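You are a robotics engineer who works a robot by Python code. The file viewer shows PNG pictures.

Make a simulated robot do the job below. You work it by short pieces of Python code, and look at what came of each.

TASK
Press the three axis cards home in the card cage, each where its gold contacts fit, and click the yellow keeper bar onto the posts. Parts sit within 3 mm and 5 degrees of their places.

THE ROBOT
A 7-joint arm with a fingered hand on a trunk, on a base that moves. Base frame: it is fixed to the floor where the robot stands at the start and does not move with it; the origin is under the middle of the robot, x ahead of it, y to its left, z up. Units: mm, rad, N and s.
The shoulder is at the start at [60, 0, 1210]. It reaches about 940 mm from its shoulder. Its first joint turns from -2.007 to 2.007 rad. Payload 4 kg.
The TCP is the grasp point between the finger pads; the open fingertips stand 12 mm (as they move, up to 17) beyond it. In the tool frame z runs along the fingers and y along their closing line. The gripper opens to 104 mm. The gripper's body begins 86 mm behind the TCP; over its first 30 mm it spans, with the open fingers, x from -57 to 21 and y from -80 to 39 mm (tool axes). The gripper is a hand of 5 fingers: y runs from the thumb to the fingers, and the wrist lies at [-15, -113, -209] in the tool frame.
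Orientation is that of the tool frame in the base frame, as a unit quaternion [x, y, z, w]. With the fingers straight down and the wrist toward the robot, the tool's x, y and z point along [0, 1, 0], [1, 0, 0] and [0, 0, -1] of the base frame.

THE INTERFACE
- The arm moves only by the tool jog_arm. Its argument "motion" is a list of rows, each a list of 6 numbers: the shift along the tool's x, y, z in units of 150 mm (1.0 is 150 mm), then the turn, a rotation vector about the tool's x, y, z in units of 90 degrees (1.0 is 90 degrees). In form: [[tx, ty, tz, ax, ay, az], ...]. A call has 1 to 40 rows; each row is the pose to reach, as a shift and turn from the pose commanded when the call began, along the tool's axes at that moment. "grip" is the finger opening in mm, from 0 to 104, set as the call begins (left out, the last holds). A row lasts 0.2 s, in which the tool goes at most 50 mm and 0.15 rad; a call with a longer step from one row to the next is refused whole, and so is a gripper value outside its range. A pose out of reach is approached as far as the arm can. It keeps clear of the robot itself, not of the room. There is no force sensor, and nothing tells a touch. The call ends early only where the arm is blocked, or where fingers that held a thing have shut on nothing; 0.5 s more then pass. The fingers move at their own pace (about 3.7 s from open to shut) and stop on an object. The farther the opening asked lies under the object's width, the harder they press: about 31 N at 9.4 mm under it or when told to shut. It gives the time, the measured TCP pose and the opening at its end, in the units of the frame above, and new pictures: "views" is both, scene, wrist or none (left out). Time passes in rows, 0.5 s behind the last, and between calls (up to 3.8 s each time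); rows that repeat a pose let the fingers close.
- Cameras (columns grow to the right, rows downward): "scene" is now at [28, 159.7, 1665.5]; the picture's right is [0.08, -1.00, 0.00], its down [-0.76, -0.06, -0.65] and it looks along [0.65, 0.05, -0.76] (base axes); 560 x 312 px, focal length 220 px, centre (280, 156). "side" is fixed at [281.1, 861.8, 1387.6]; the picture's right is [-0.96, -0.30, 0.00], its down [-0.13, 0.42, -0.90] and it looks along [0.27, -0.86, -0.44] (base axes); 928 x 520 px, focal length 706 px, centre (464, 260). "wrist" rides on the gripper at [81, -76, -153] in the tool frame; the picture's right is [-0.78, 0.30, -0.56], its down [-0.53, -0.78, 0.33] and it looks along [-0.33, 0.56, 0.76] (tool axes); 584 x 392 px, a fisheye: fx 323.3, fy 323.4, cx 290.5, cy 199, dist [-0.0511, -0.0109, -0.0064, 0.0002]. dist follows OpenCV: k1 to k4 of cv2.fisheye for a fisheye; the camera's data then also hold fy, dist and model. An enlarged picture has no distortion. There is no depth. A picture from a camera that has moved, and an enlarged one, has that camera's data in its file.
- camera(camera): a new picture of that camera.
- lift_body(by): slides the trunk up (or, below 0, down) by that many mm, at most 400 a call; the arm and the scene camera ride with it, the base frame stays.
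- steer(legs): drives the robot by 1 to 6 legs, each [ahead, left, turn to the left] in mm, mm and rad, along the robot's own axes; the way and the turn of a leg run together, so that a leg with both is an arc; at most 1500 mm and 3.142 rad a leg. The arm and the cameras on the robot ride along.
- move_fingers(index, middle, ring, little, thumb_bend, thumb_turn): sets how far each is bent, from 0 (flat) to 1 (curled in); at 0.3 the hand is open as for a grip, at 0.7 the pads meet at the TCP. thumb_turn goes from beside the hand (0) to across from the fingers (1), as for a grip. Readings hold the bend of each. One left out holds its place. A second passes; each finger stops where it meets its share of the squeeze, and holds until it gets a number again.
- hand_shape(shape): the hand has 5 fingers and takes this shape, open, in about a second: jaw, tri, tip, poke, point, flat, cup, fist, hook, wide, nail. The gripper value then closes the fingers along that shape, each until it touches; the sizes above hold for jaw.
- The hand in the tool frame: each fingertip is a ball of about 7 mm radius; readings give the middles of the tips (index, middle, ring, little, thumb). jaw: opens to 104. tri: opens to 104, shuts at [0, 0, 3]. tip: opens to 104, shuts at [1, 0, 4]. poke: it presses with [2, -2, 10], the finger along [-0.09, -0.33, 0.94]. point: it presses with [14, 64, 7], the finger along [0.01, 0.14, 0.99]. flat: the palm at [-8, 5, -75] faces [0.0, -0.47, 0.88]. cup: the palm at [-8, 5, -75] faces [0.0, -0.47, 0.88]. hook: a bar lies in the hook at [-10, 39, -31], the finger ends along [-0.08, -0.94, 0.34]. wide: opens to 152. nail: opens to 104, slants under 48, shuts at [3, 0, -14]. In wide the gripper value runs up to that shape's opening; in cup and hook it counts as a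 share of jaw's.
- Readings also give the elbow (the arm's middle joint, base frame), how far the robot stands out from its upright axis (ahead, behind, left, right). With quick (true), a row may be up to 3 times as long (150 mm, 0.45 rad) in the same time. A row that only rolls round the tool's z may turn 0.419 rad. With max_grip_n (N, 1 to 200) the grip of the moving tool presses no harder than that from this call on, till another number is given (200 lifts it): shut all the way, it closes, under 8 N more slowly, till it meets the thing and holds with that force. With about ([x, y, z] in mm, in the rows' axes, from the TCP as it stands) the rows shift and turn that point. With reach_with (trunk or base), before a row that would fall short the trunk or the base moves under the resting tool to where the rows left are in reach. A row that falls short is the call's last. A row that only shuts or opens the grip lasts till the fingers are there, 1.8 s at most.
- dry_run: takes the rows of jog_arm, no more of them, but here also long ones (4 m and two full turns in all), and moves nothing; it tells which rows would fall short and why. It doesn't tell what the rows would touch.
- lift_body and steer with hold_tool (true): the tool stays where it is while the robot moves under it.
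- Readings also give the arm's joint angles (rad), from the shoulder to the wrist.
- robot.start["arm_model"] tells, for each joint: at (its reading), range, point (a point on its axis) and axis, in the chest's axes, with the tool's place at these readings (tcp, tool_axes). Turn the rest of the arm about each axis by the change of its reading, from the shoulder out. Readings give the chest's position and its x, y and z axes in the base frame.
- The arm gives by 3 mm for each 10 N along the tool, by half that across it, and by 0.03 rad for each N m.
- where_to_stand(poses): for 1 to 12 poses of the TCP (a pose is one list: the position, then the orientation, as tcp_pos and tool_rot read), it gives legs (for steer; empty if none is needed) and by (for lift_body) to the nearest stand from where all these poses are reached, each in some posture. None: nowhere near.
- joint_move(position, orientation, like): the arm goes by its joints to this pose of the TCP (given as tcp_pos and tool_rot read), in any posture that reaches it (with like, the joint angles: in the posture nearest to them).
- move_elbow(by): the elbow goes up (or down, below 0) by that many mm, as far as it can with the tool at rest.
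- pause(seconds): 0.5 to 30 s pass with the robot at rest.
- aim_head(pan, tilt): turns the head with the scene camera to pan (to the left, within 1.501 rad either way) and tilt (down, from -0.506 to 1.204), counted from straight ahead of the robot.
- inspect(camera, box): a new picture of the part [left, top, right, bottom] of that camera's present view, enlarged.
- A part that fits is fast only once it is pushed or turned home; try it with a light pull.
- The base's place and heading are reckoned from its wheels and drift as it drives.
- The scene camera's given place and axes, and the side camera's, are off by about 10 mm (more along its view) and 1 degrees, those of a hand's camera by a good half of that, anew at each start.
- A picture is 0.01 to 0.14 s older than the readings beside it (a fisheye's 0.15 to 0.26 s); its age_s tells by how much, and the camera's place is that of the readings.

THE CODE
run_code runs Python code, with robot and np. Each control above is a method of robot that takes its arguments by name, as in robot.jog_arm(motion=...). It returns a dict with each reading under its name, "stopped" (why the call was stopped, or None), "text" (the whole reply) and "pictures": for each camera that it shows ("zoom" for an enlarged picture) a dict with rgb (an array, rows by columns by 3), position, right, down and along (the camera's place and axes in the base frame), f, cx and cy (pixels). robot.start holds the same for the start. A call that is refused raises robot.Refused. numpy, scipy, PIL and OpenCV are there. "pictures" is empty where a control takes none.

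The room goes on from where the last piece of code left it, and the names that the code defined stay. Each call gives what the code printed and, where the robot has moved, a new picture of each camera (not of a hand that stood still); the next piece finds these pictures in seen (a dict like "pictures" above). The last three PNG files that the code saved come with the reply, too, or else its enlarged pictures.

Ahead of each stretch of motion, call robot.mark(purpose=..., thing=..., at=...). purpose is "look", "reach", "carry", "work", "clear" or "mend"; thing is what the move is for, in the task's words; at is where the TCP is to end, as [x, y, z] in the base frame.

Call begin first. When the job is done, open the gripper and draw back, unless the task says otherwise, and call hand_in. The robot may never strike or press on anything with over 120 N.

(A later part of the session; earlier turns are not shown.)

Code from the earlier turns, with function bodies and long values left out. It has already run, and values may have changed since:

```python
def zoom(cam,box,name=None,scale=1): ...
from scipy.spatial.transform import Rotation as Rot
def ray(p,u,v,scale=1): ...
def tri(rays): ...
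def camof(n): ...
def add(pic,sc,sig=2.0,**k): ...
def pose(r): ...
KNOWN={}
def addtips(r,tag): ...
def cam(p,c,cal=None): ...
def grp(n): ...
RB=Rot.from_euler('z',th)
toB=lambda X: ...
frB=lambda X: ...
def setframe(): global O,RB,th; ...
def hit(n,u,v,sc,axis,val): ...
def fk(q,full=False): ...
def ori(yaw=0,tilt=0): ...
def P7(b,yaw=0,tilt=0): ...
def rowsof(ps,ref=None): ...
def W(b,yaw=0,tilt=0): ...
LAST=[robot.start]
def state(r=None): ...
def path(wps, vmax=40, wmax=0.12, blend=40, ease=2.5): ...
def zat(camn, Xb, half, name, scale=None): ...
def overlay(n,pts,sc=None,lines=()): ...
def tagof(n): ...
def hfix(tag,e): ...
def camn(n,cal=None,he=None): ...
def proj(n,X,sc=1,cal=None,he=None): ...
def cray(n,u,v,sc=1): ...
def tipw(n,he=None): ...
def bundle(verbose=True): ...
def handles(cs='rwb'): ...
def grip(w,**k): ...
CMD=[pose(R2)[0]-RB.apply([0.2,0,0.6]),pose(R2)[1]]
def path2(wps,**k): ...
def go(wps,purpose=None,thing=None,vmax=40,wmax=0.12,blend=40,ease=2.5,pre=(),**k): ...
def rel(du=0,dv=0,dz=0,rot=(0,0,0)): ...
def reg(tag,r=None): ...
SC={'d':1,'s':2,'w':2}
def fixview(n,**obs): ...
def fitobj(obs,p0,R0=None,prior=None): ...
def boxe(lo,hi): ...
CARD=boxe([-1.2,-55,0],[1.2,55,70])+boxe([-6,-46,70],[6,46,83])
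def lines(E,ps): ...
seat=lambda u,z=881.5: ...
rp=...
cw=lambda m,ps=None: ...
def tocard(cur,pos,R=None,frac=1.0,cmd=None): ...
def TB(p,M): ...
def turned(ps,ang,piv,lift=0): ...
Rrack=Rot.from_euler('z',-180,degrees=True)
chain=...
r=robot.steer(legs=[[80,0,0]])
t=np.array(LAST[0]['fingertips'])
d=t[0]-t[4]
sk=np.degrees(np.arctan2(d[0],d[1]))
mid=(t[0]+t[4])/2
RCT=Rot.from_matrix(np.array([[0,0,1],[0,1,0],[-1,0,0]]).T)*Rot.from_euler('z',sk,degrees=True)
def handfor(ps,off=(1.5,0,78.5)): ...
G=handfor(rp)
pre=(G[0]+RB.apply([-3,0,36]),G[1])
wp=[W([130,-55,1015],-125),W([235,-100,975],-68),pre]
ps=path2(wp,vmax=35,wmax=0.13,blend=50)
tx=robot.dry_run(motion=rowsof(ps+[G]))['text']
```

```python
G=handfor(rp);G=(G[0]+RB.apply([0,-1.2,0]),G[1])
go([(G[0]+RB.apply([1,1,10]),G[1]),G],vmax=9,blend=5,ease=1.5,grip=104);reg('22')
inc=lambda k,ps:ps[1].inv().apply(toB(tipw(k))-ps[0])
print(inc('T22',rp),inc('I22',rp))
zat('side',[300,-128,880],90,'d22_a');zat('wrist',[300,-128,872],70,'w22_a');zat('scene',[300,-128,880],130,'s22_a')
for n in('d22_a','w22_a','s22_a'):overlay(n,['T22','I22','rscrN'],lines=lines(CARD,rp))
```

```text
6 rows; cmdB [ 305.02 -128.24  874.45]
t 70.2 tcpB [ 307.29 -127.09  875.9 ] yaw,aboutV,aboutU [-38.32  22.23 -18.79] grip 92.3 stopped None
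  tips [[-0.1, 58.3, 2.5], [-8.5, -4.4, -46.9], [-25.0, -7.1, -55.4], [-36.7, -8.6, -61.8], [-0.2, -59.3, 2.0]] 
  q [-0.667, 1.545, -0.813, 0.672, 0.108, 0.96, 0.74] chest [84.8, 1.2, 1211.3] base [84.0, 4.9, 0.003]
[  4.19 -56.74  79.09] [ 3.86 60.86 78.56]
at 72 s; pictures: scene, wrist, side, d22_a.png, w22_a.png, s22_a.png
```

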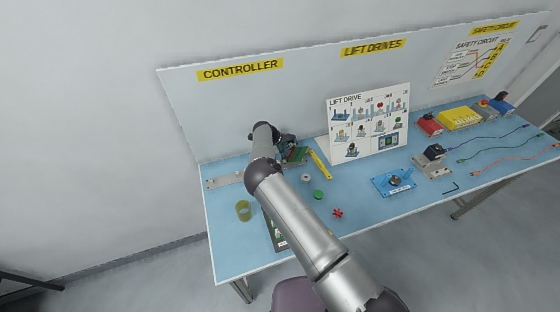

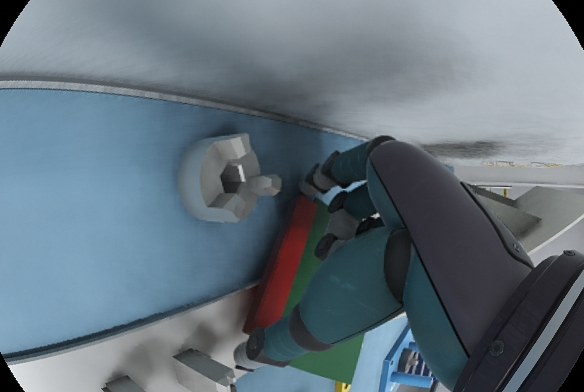

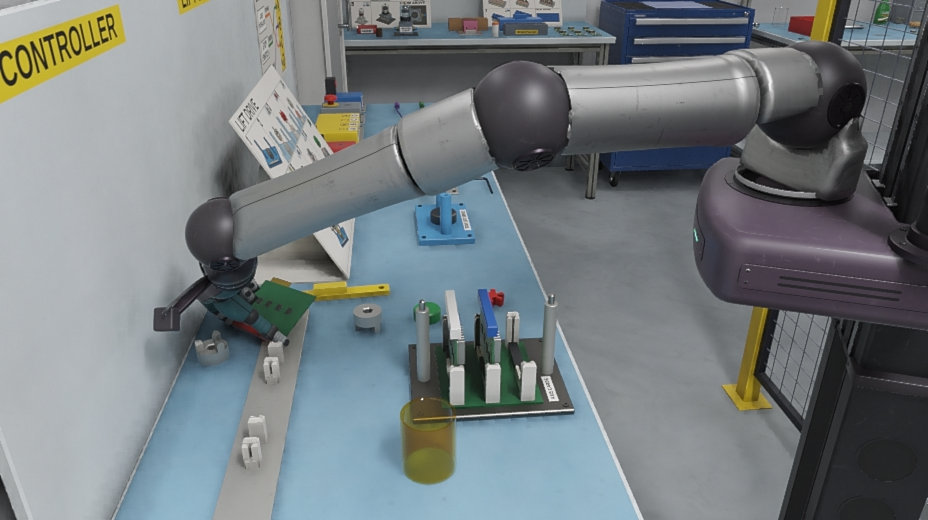

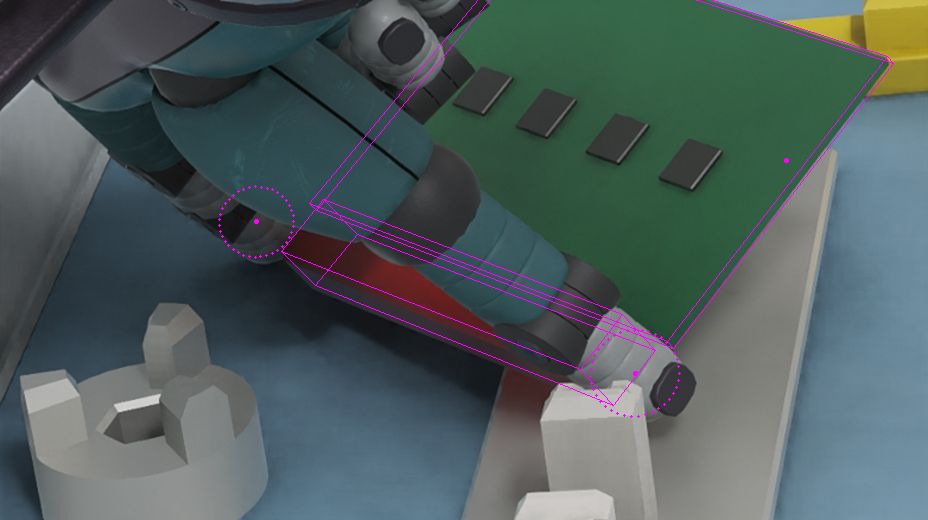

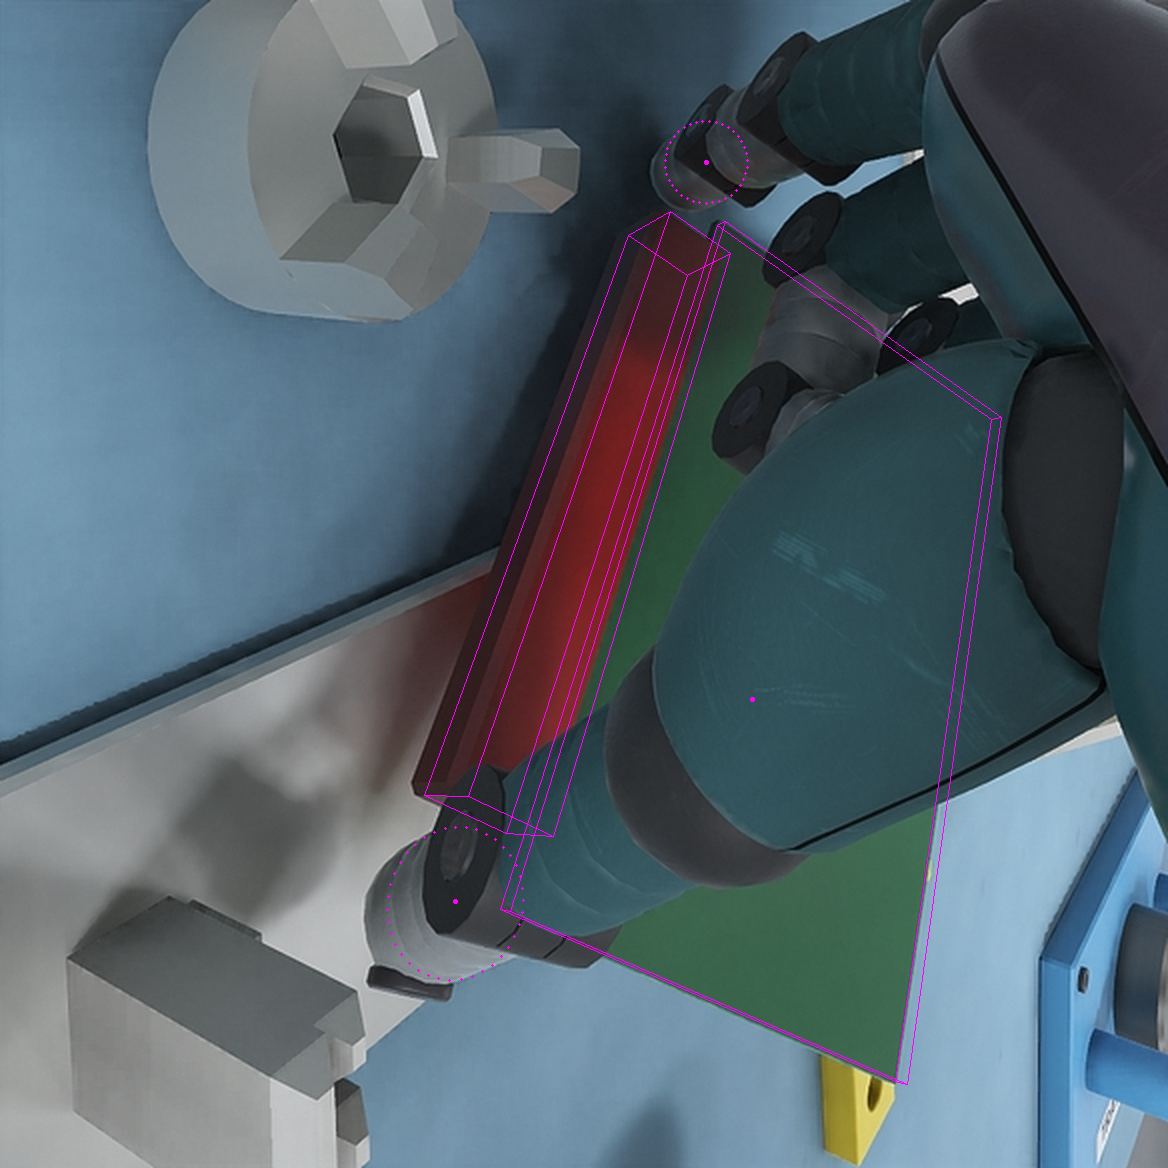

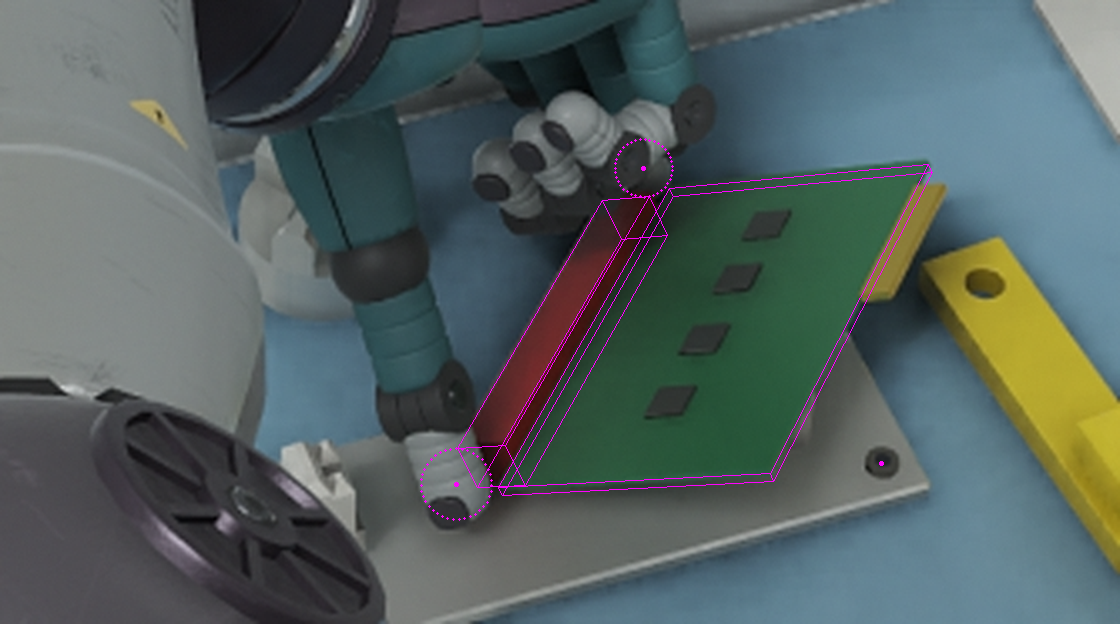

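```python
zat('side',[275,-100,880],45,'d22_b');zat('wrist',[268,-95,878],28,'w22_b');zat('wrist',[338,-162,870],30,'w22_c')
for n in('d22_b','w22_b','w22_c'):overlay(n,['T22','I22'])
for n in('d22_b','w22_b','w22_c'):print(n,{k:proj(n,KNOWN[k],SC[n[0]]) for k in('T22','I22')},[proj(n,frB(cw(m)),SC[n[0]]) for m in([-6,-46,83],[6,-46,83],[-6,46,83],[6,46,83],[1.2,55,70])])
```

```text
d22_b {'T22': array([582.  , 341.52]), 'I22': array([-153.63,   47.52])} [array([540.13, 404.36]), array([475.01, 334.67]), array([-39.1 , 172.04]), array([-105.57,  104.12]), array([-50.78,  11.37])]
w22_b {'T22': array([551.47, 657.21]), 'I22': array([1080.99, -904.82])} [array([485.29, 433.64]), array([577.72, 434.3 ]), array([ 916.95, -749.58]), array([1005.42, -801.51]), array([1122.32, -780.9 ])]
w22_c {'T22': array([-183.56, 2732.51]), 'I22': array([614.43, 378.55])} [array([-283.29, 2395.59]), array([-144.  , 2396.59]), array([367.22, 612.49]), array([500.54, 534.24]), array([676.71, 565.3 ])]
at 76 s; pictures: d22_b.png, w22_b.png, w22_c.png
```

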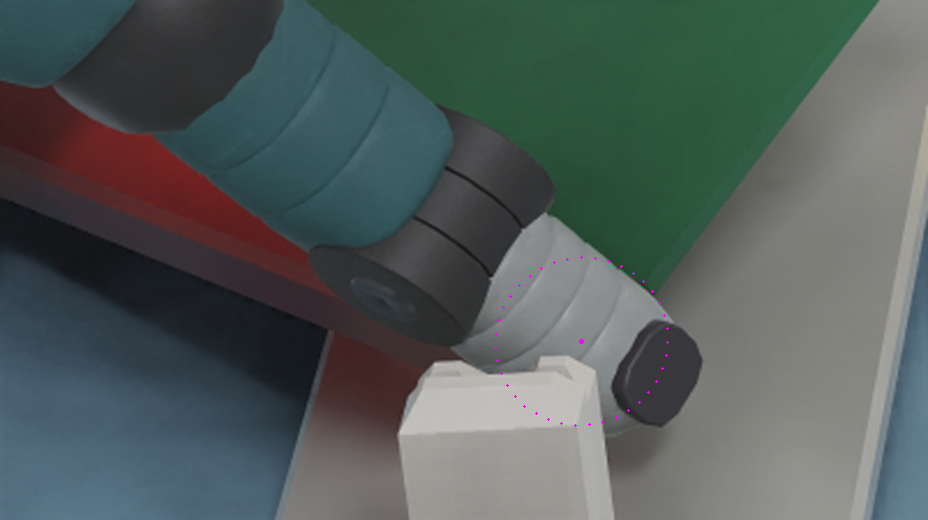

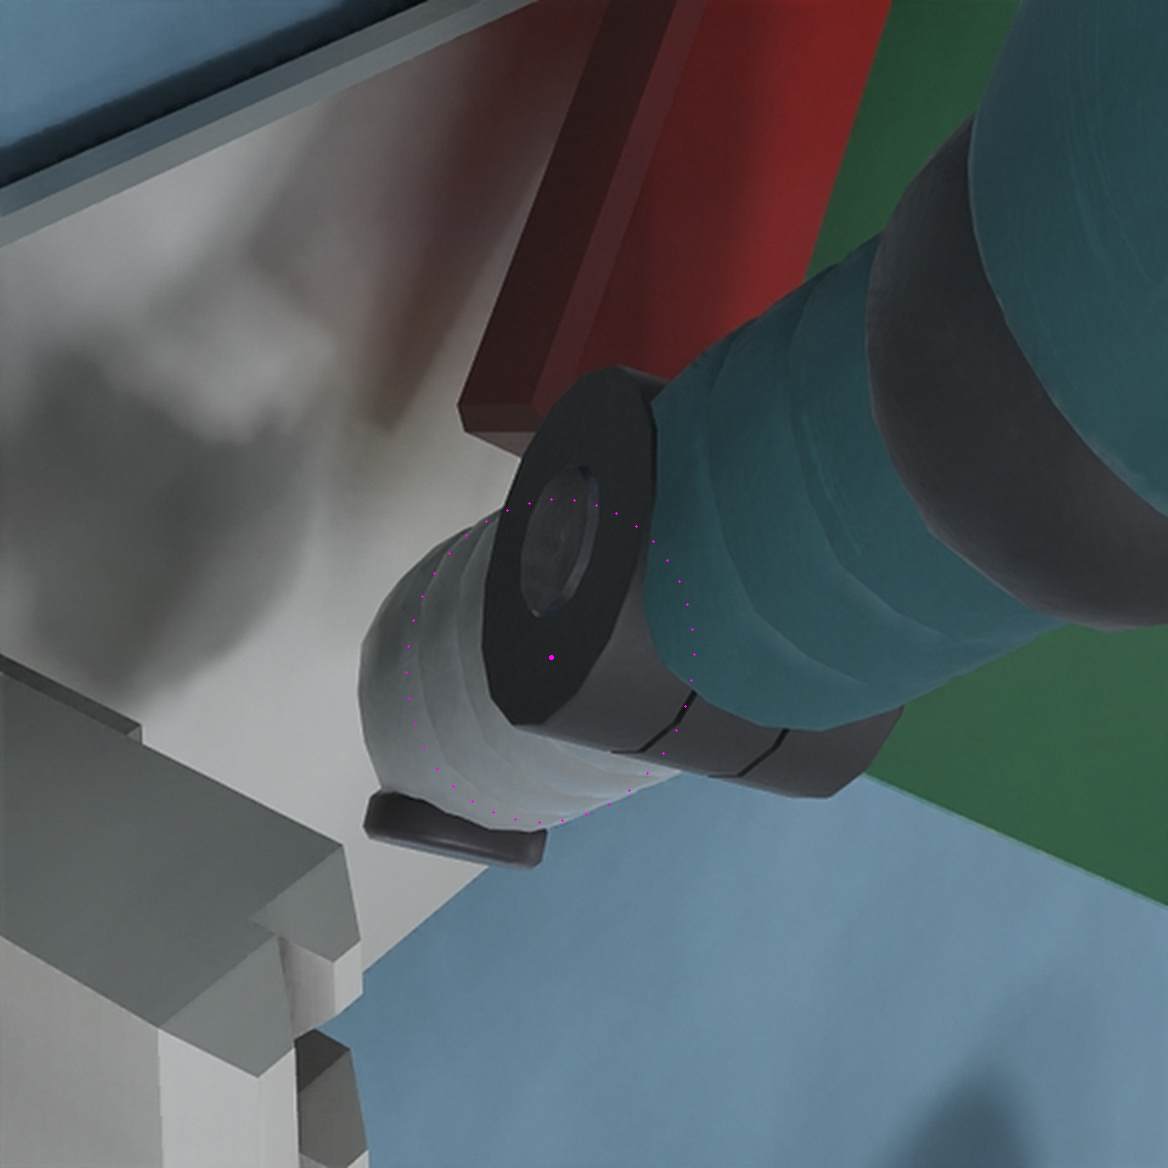

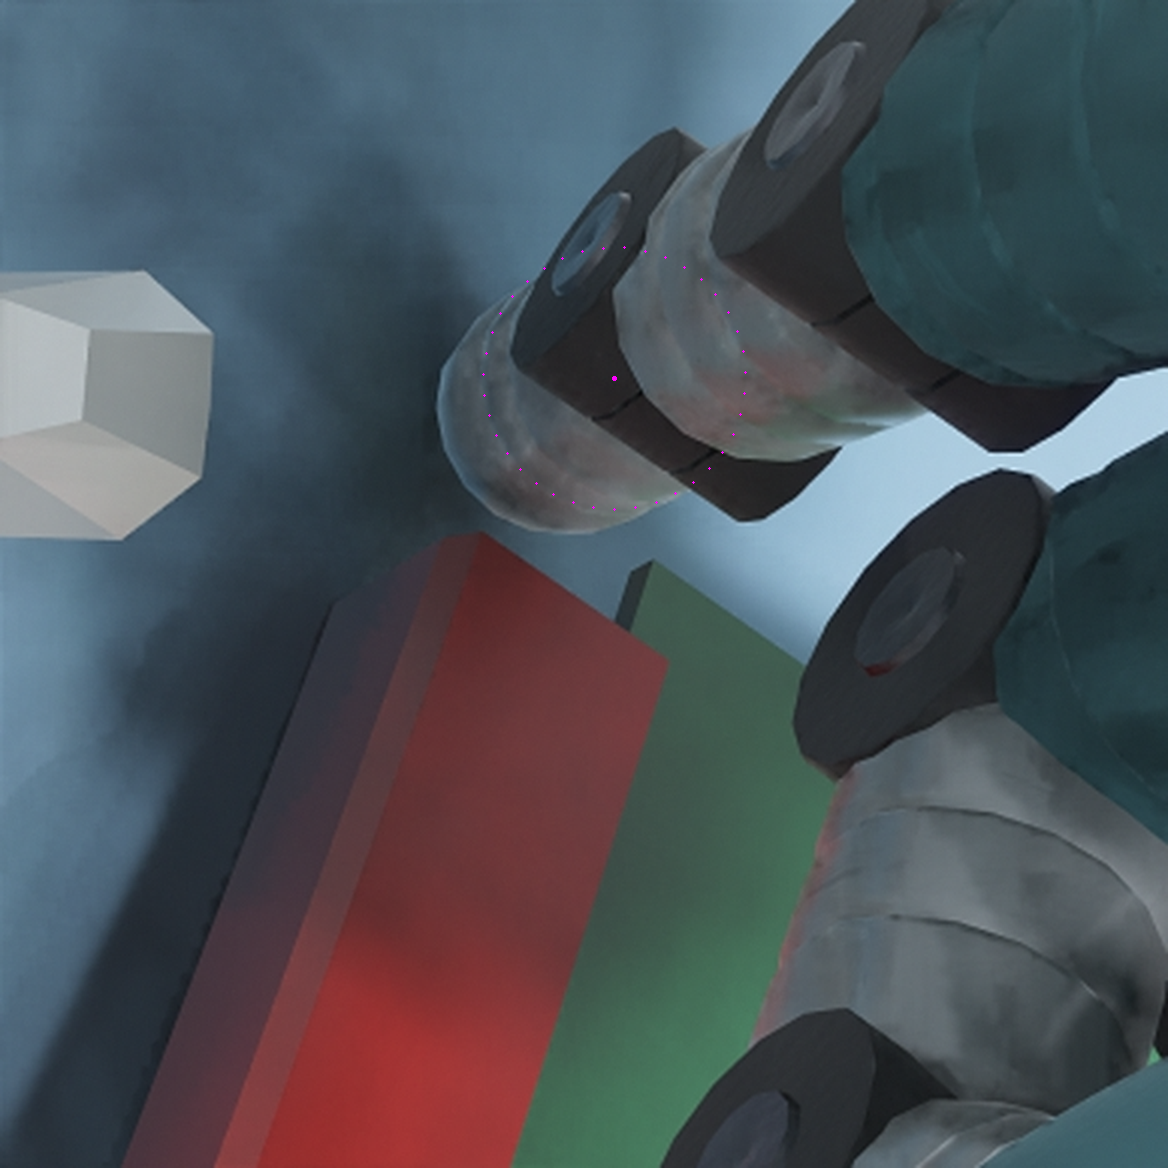

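```python
grip(0,max_grip_n=10);reg('23')
print(inc('T23',rp),inc('I23',rp),LAST[0]['bend'])
zat('side',[300,-128,880],90,'d23_a');zat('wrist',[300,-128,872],70,'w23_a');zat('scene',[300,-128,880],130,'s23_a')
for n in('d23_a','w23_a','s23_a'):overlay(n,['T23','I23'],lines=lines(CARD,rp))
```

```text
t 79.1 tcpB [ 307.68 -126.93  875.6 ] yaw,aboutV,aboutU [-38.52  22.15 -18.72] grip 88.7 stopped None
  tips [[-0.2, 50.4, 4.3], [-8.7, -3.1, -53.2], [-25.2, -7.3, -60.8], [-36.1, -7.3, -66.6], [-0.1, -53.3, 2.4]] 
  q [-0.667, 1.546, -0.813, 0.67, 0.108, 0.96, 0.74] chest [84.8, 1.3, 1211.3] base [84.0, 4.9, 0.003]
[  3.7  -50.53  79.79] [ 2.01 53.17 78.83] [0.37, 0.97, 0.99, 1.0, 0.36, 0.98]
at 79 s; pictures: scene, wrist, side, d23_a.png, w23_a.png, s23_a.png
```

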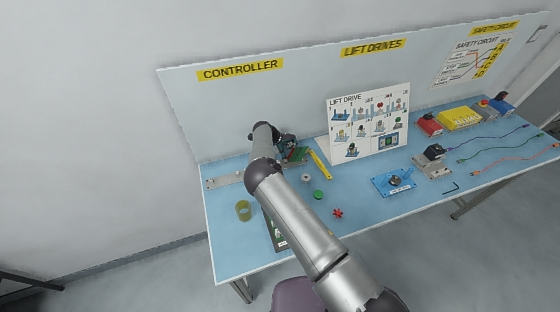

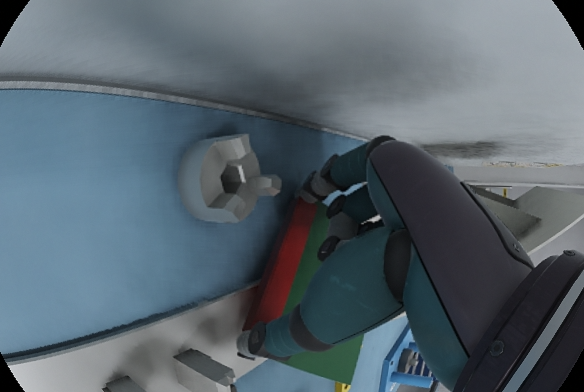

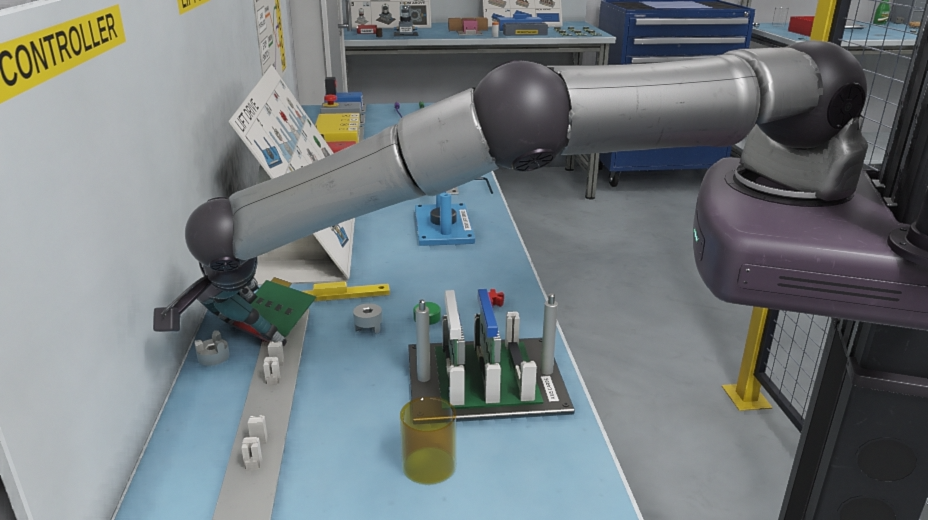

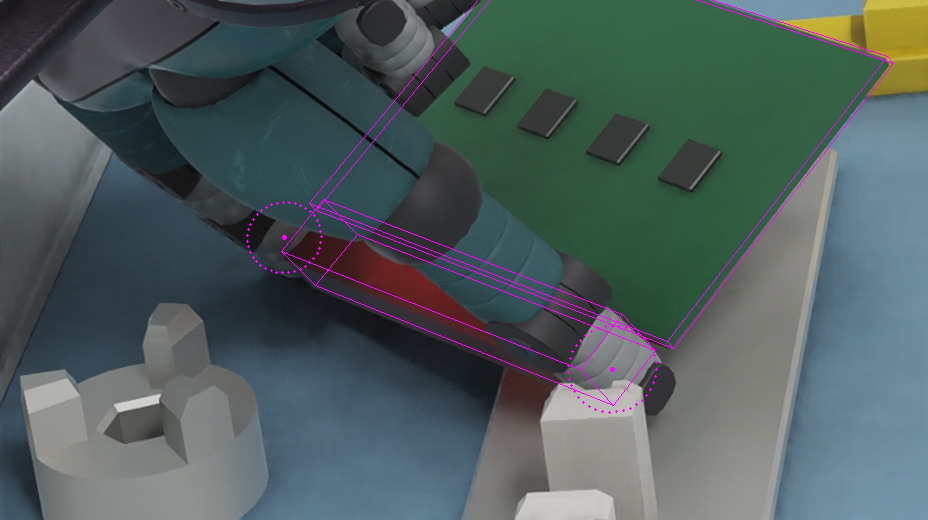

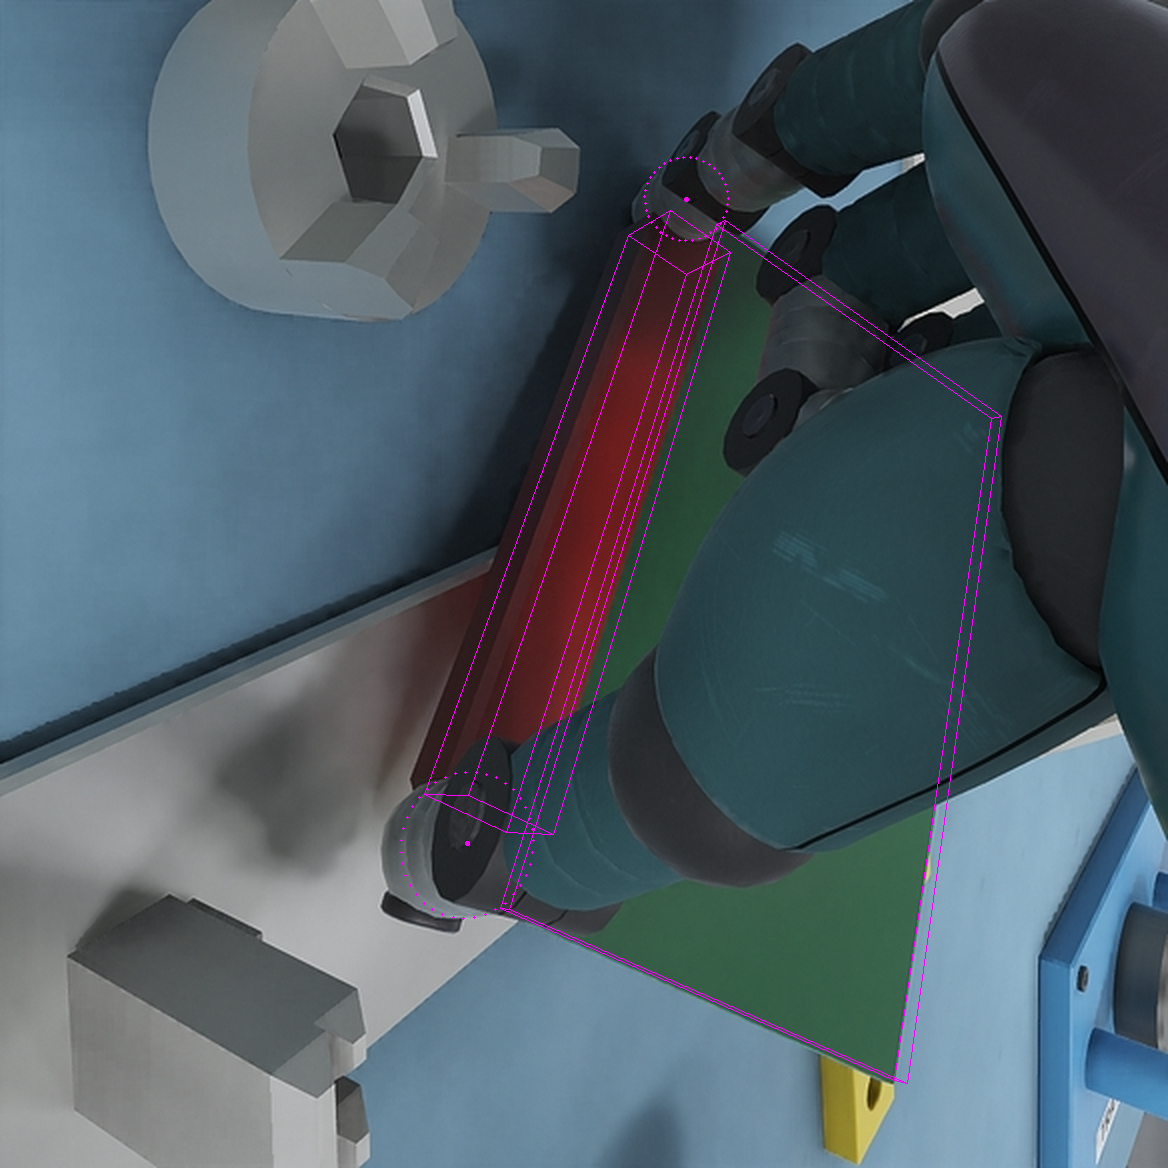

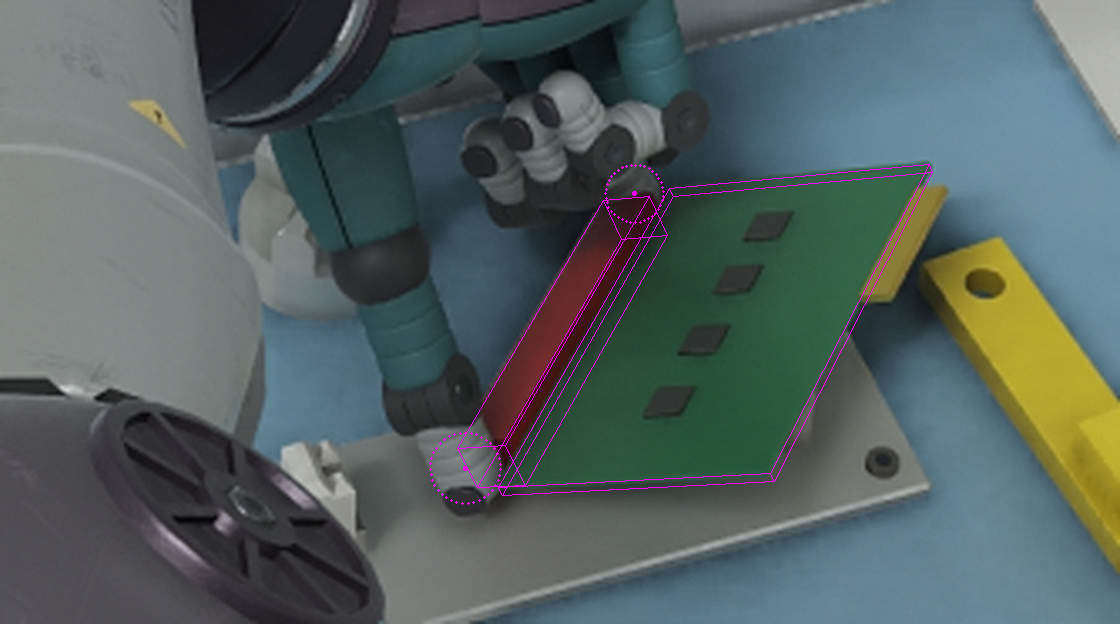

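```python
C0=list(CMD)
def cardcmd(ps,cur=None,cmd=None): return tocard(cur or rp,ps[0],ps[1],cmd=cmd or C0)
go([],pre=[cardcmd(turned(rp,a,[0,0,3],0)) for a in(1.5,4,8,13,18,23,28,33,37,39.5,40)])
reg('24');ex=turned(rp,40,[0,0,3],0)
zat('side',[285,-150,915],100,'d24_a');zat('wrist',cw([0,0,65],ex),75,'w24_a');zat('scene',[285,-150,915],130,'s24_a')
for n in('d24_a','w24_a','s24_a'):overlay(n,['T24','I24'],lines=lines(CARD,ex))
```

```text
11 rows; cmdB [ 311.52 -127.62  925.11]
t 81.8 tcpB [ 313.44 -125.89  926.  ] yaw,aboutV,aboutU [-43.23  -4.6   11.65] grip 86.5 stopped None
  tips [[-0.7, 48.6, 3.6], [-9.0, -1.8, -59.6], [-25.6, -5.1, -65.0], [-37.3, -6.1, -70.5], [-0.1, -53.3, 2.4]] 
  q [-0.457, 1.115, -0.377, 1.246, 0.368, 0.271, 0.482] chest [84.8, 0.7, 1211.3] base [84.0, 4.9, 0.003]
at 82 s; pictures: scene, wrist, side, d24_a.png, w24_a.png, s24_a.png
```

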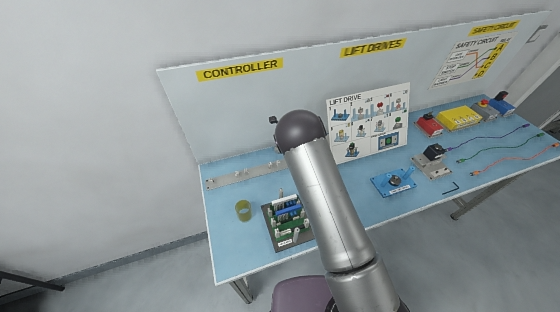

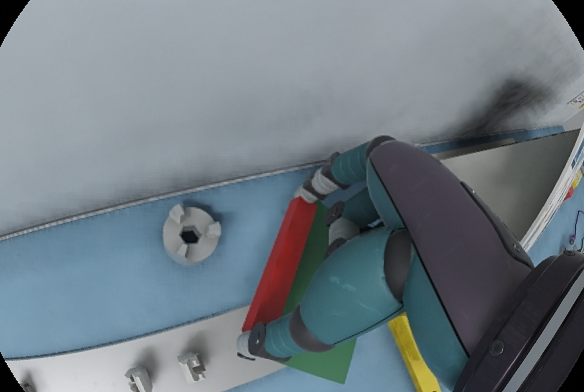

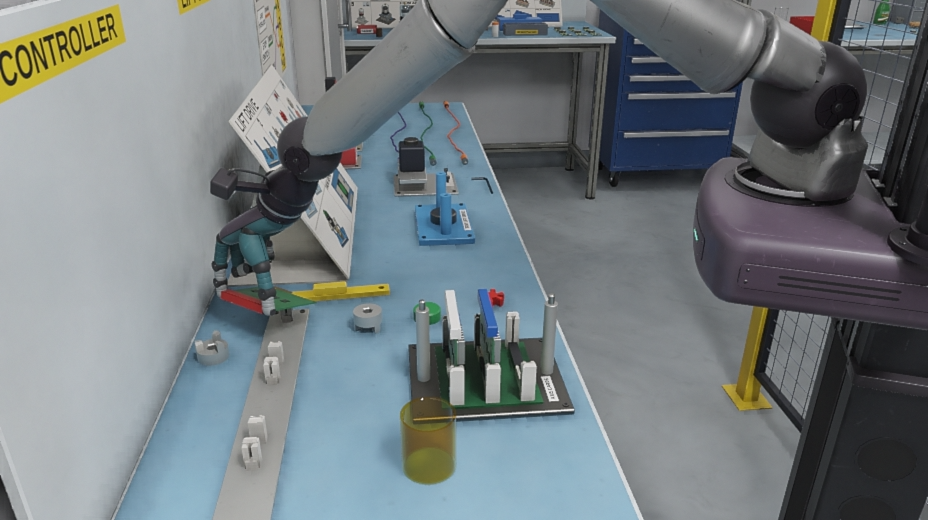

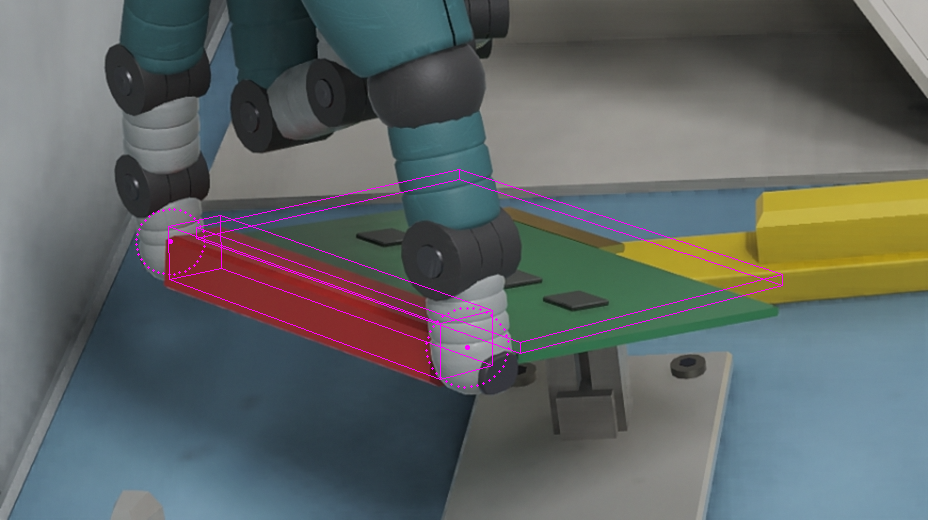

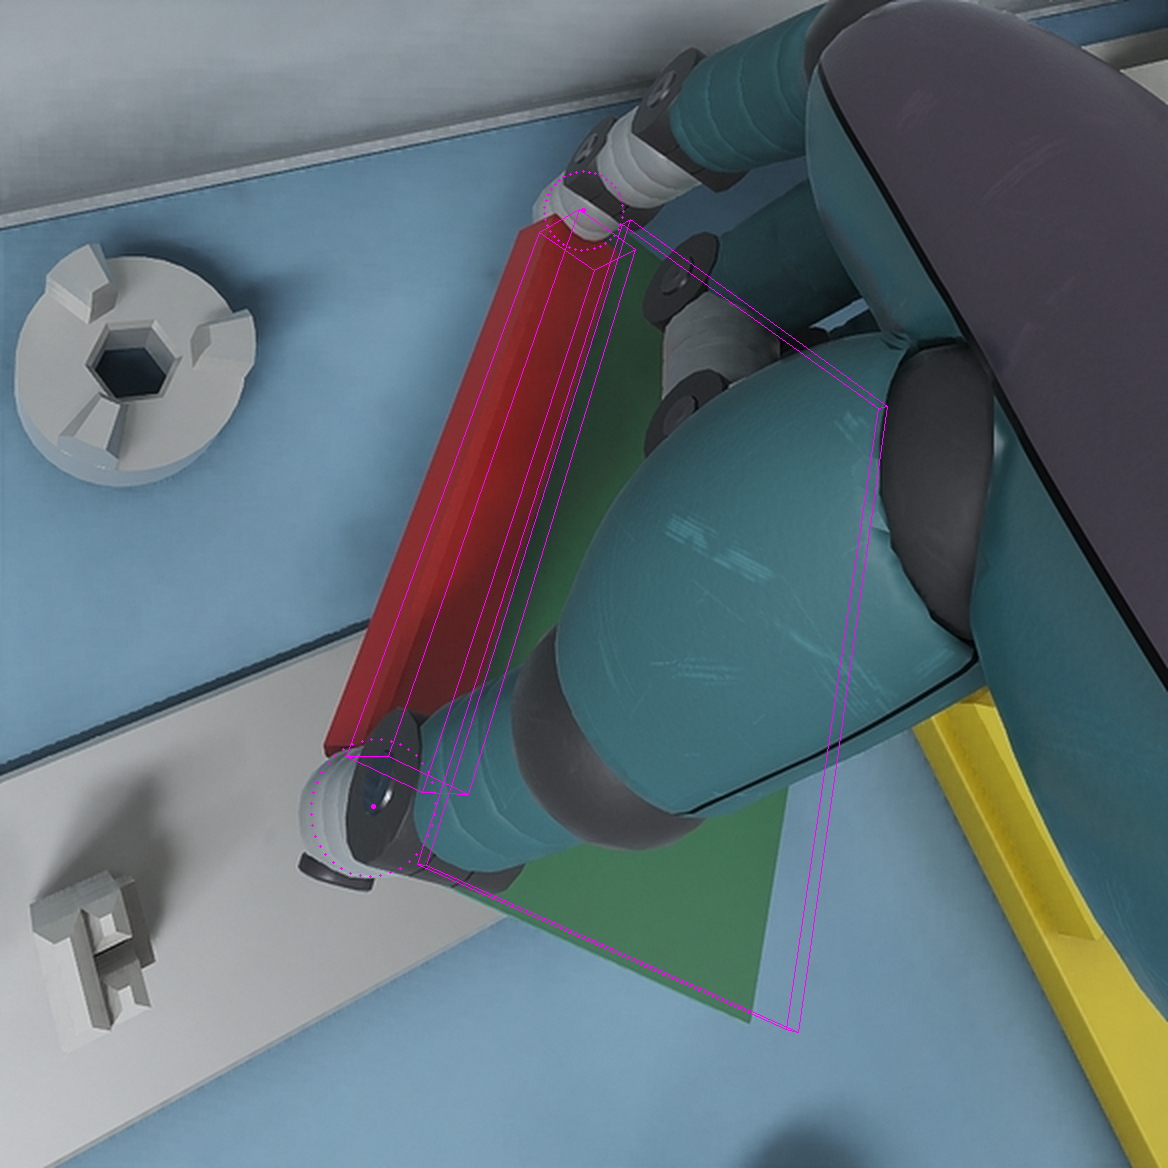

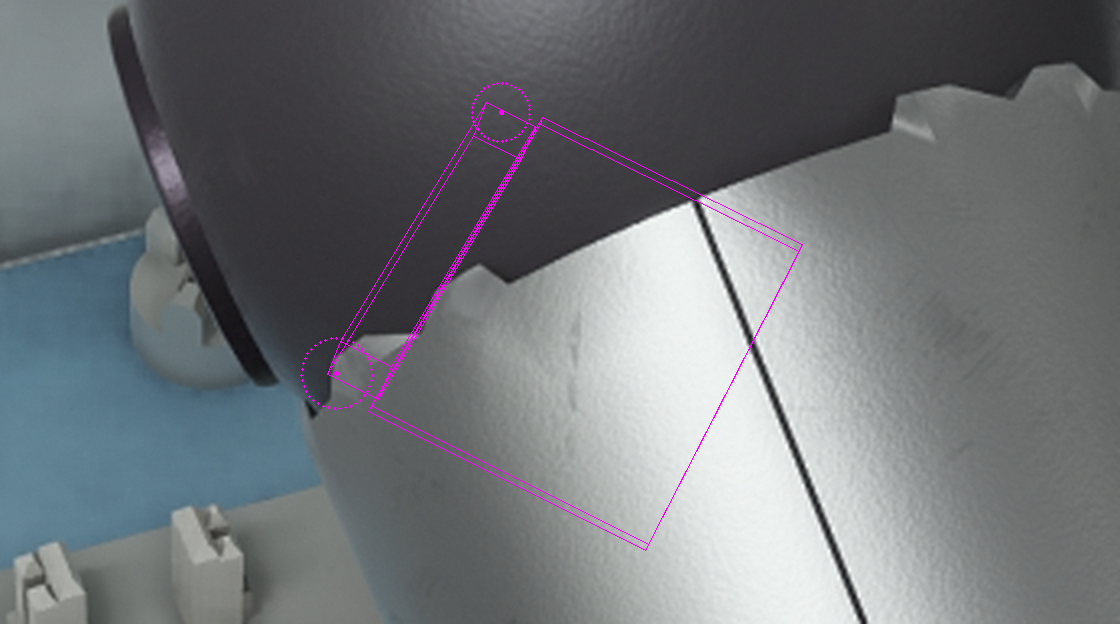

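```python
zat('side',[312,-128,922],50,'d24_b');zat('wrist',toB(KNOWN['I24']),25,'w24_c');zat('wrist',toB(KNOWN['T24']),25,'w24_b')
c2=fitobj([('d24_a',[1.2,-55,0],(776,307)),('d24_a',[-6,46,83],(166,286)),('d24_a',[6,46,83],(170,238)),('d24_a',[-6,-46,83],(440,386)),('d24_a',[-1.2,-55,70],(519,361)),
('w24_a',[-1.2,-55,0],(748,1023)),('w24_a',[-6,-46,83],(327,754)),('w24_a',[-6,46,83],(520,229)),('w24_a',[6,46,83],(556,215))],ex[0],ex[1])
print(inc('T24',c2),inc('I24',c2));print(c2[1].as_matrix().T)
```

```text
pos [ 259.25 -176.9   899.34] rot(u,v,z) [ 3.56 -2.43  0.23] res [2.4 5.7 5.6 3.2 2.4 0.7 6.5 4.6 7.3]
[  2.37 -50.18  79.05] [ 3.11 51.71 77.34]
[[-0.12 -0.26  0.96]
 [ 0.74 -0.67 -0.1 ]
 [ 0.67  0.69  0.27]]
at 82 s; pictures: d24_b.png, w24_c.png, w24_b.png
```

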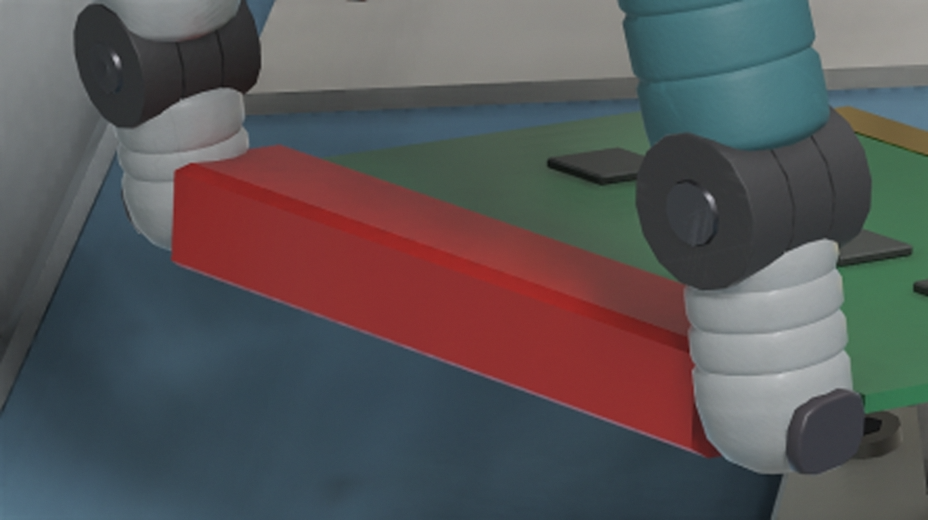

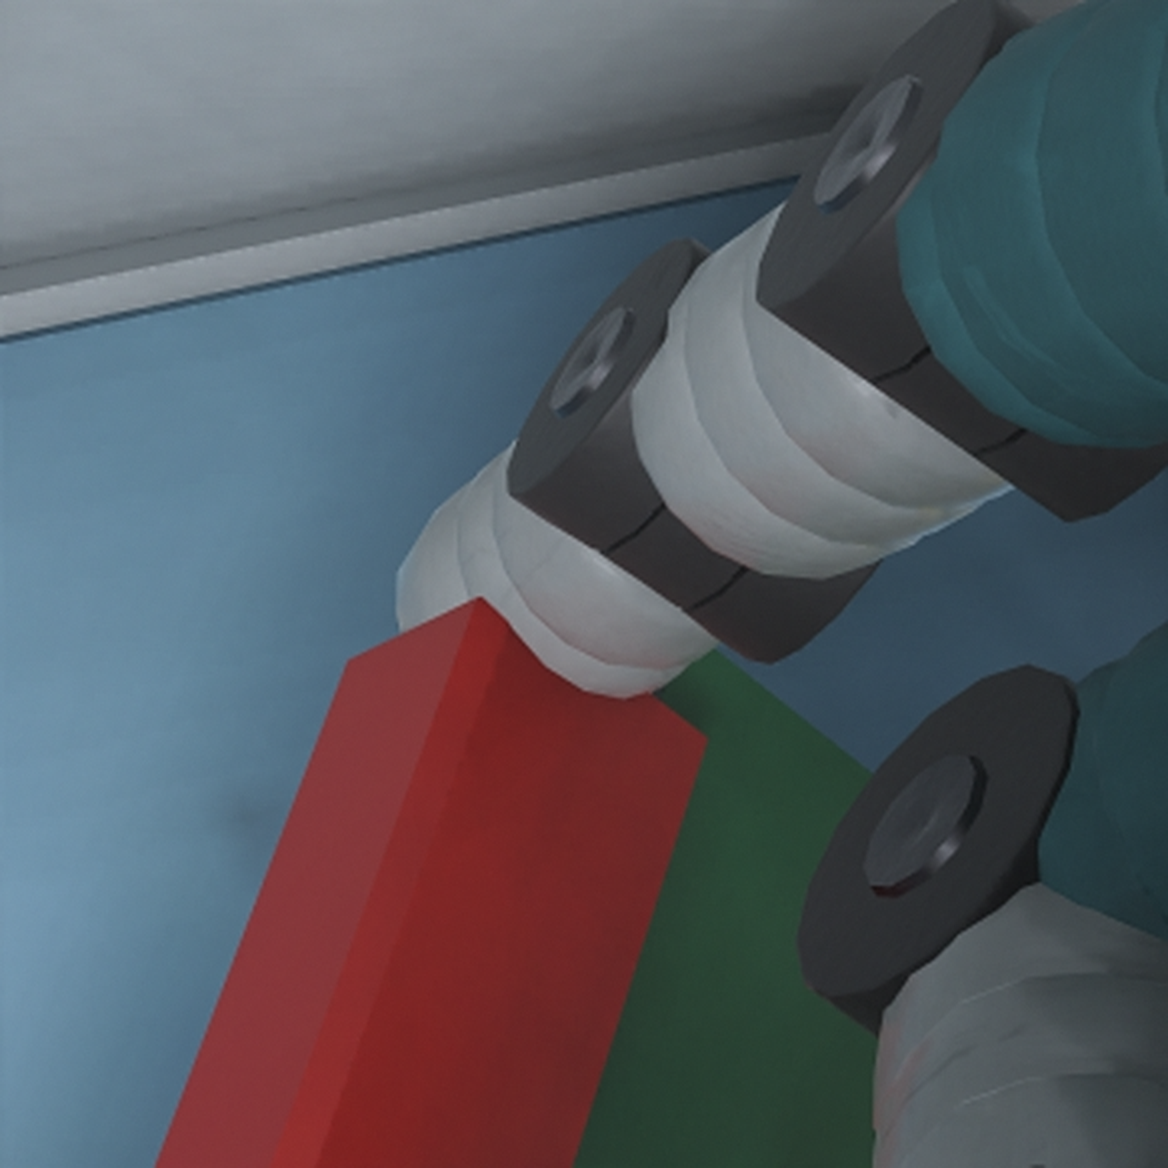

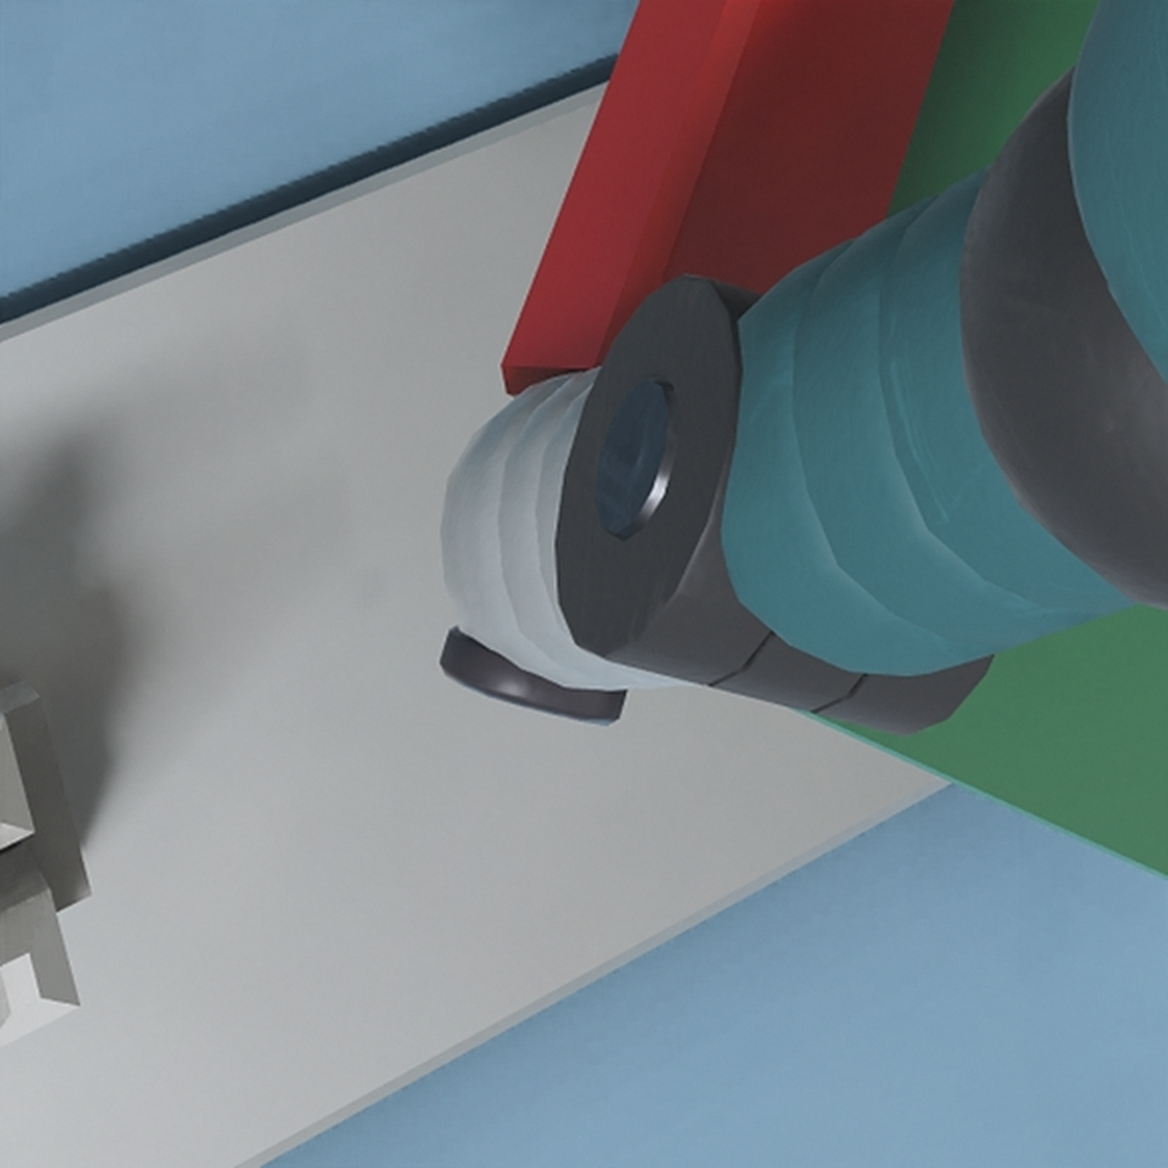

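```python
C1=list(CMD)
angs=[1.5,4,8,13,19,25,31,37,43,49,55,60,64,67,68];lf=lambda a:max(0,a-35)**2/33**2*8
ps=[cardcmd(turned(c2,a,[0,0,1],lf(a)),c2,C1) for a in angs]
tx=robot.dry_run(motion=rowsof(ps))['text'];print(tx)
if tx.startswith('every'):
    go([],pre=ps)
    reg('25');ex=turned(c2,68,[0,0,1],8)
    zat('side',[265,-175,945],110,'d25_a');zat('wrist',cw([0,0,65],ex),75,'w25_a');zat('scene',[265,-175,945],130,'s25_a')
    for n in('d25_a','w25_a','s25_a'):overlay(n,['T25','I25'],lines=lines(CARD,ex))
```

```text
every row is in reach
fingertips at the last pose, as now bent (base frame): [[830.0, 75.0, 977.0], [761.0, 33.0, 985.0], [754.0, 27.0, 971.0], [749.0, 21.0, 960.0], [735.0, 110.0, 988.0]]
15 rows; cmdB [ 269.05 -181.21  982.22]
t 86.0 tcpB [ 269.75 -180.03  982.9 ] yaw,aboutV,aboutU [-15.47 -41.38  76.11] grip 86.5 stopped None
  tips [[-0.7, 48.6, 3.6], [-9.0, -1.8, -59.6], [-25.6, -5.1, -65.0], [-37.3, -6.1, -70.5], [-0.1, -53.3, 2.4]] 
  q [0.965, 1.92, 1.367, 1.525, -0.353, -0.054, -0.01] chest [84.8, -0.2, 1211.6] base [84.0, 4.9, 0.003]
at 86 s; pictures: scene, wrist, side, d25_a.png, w25_a.png, s25_a.png
```

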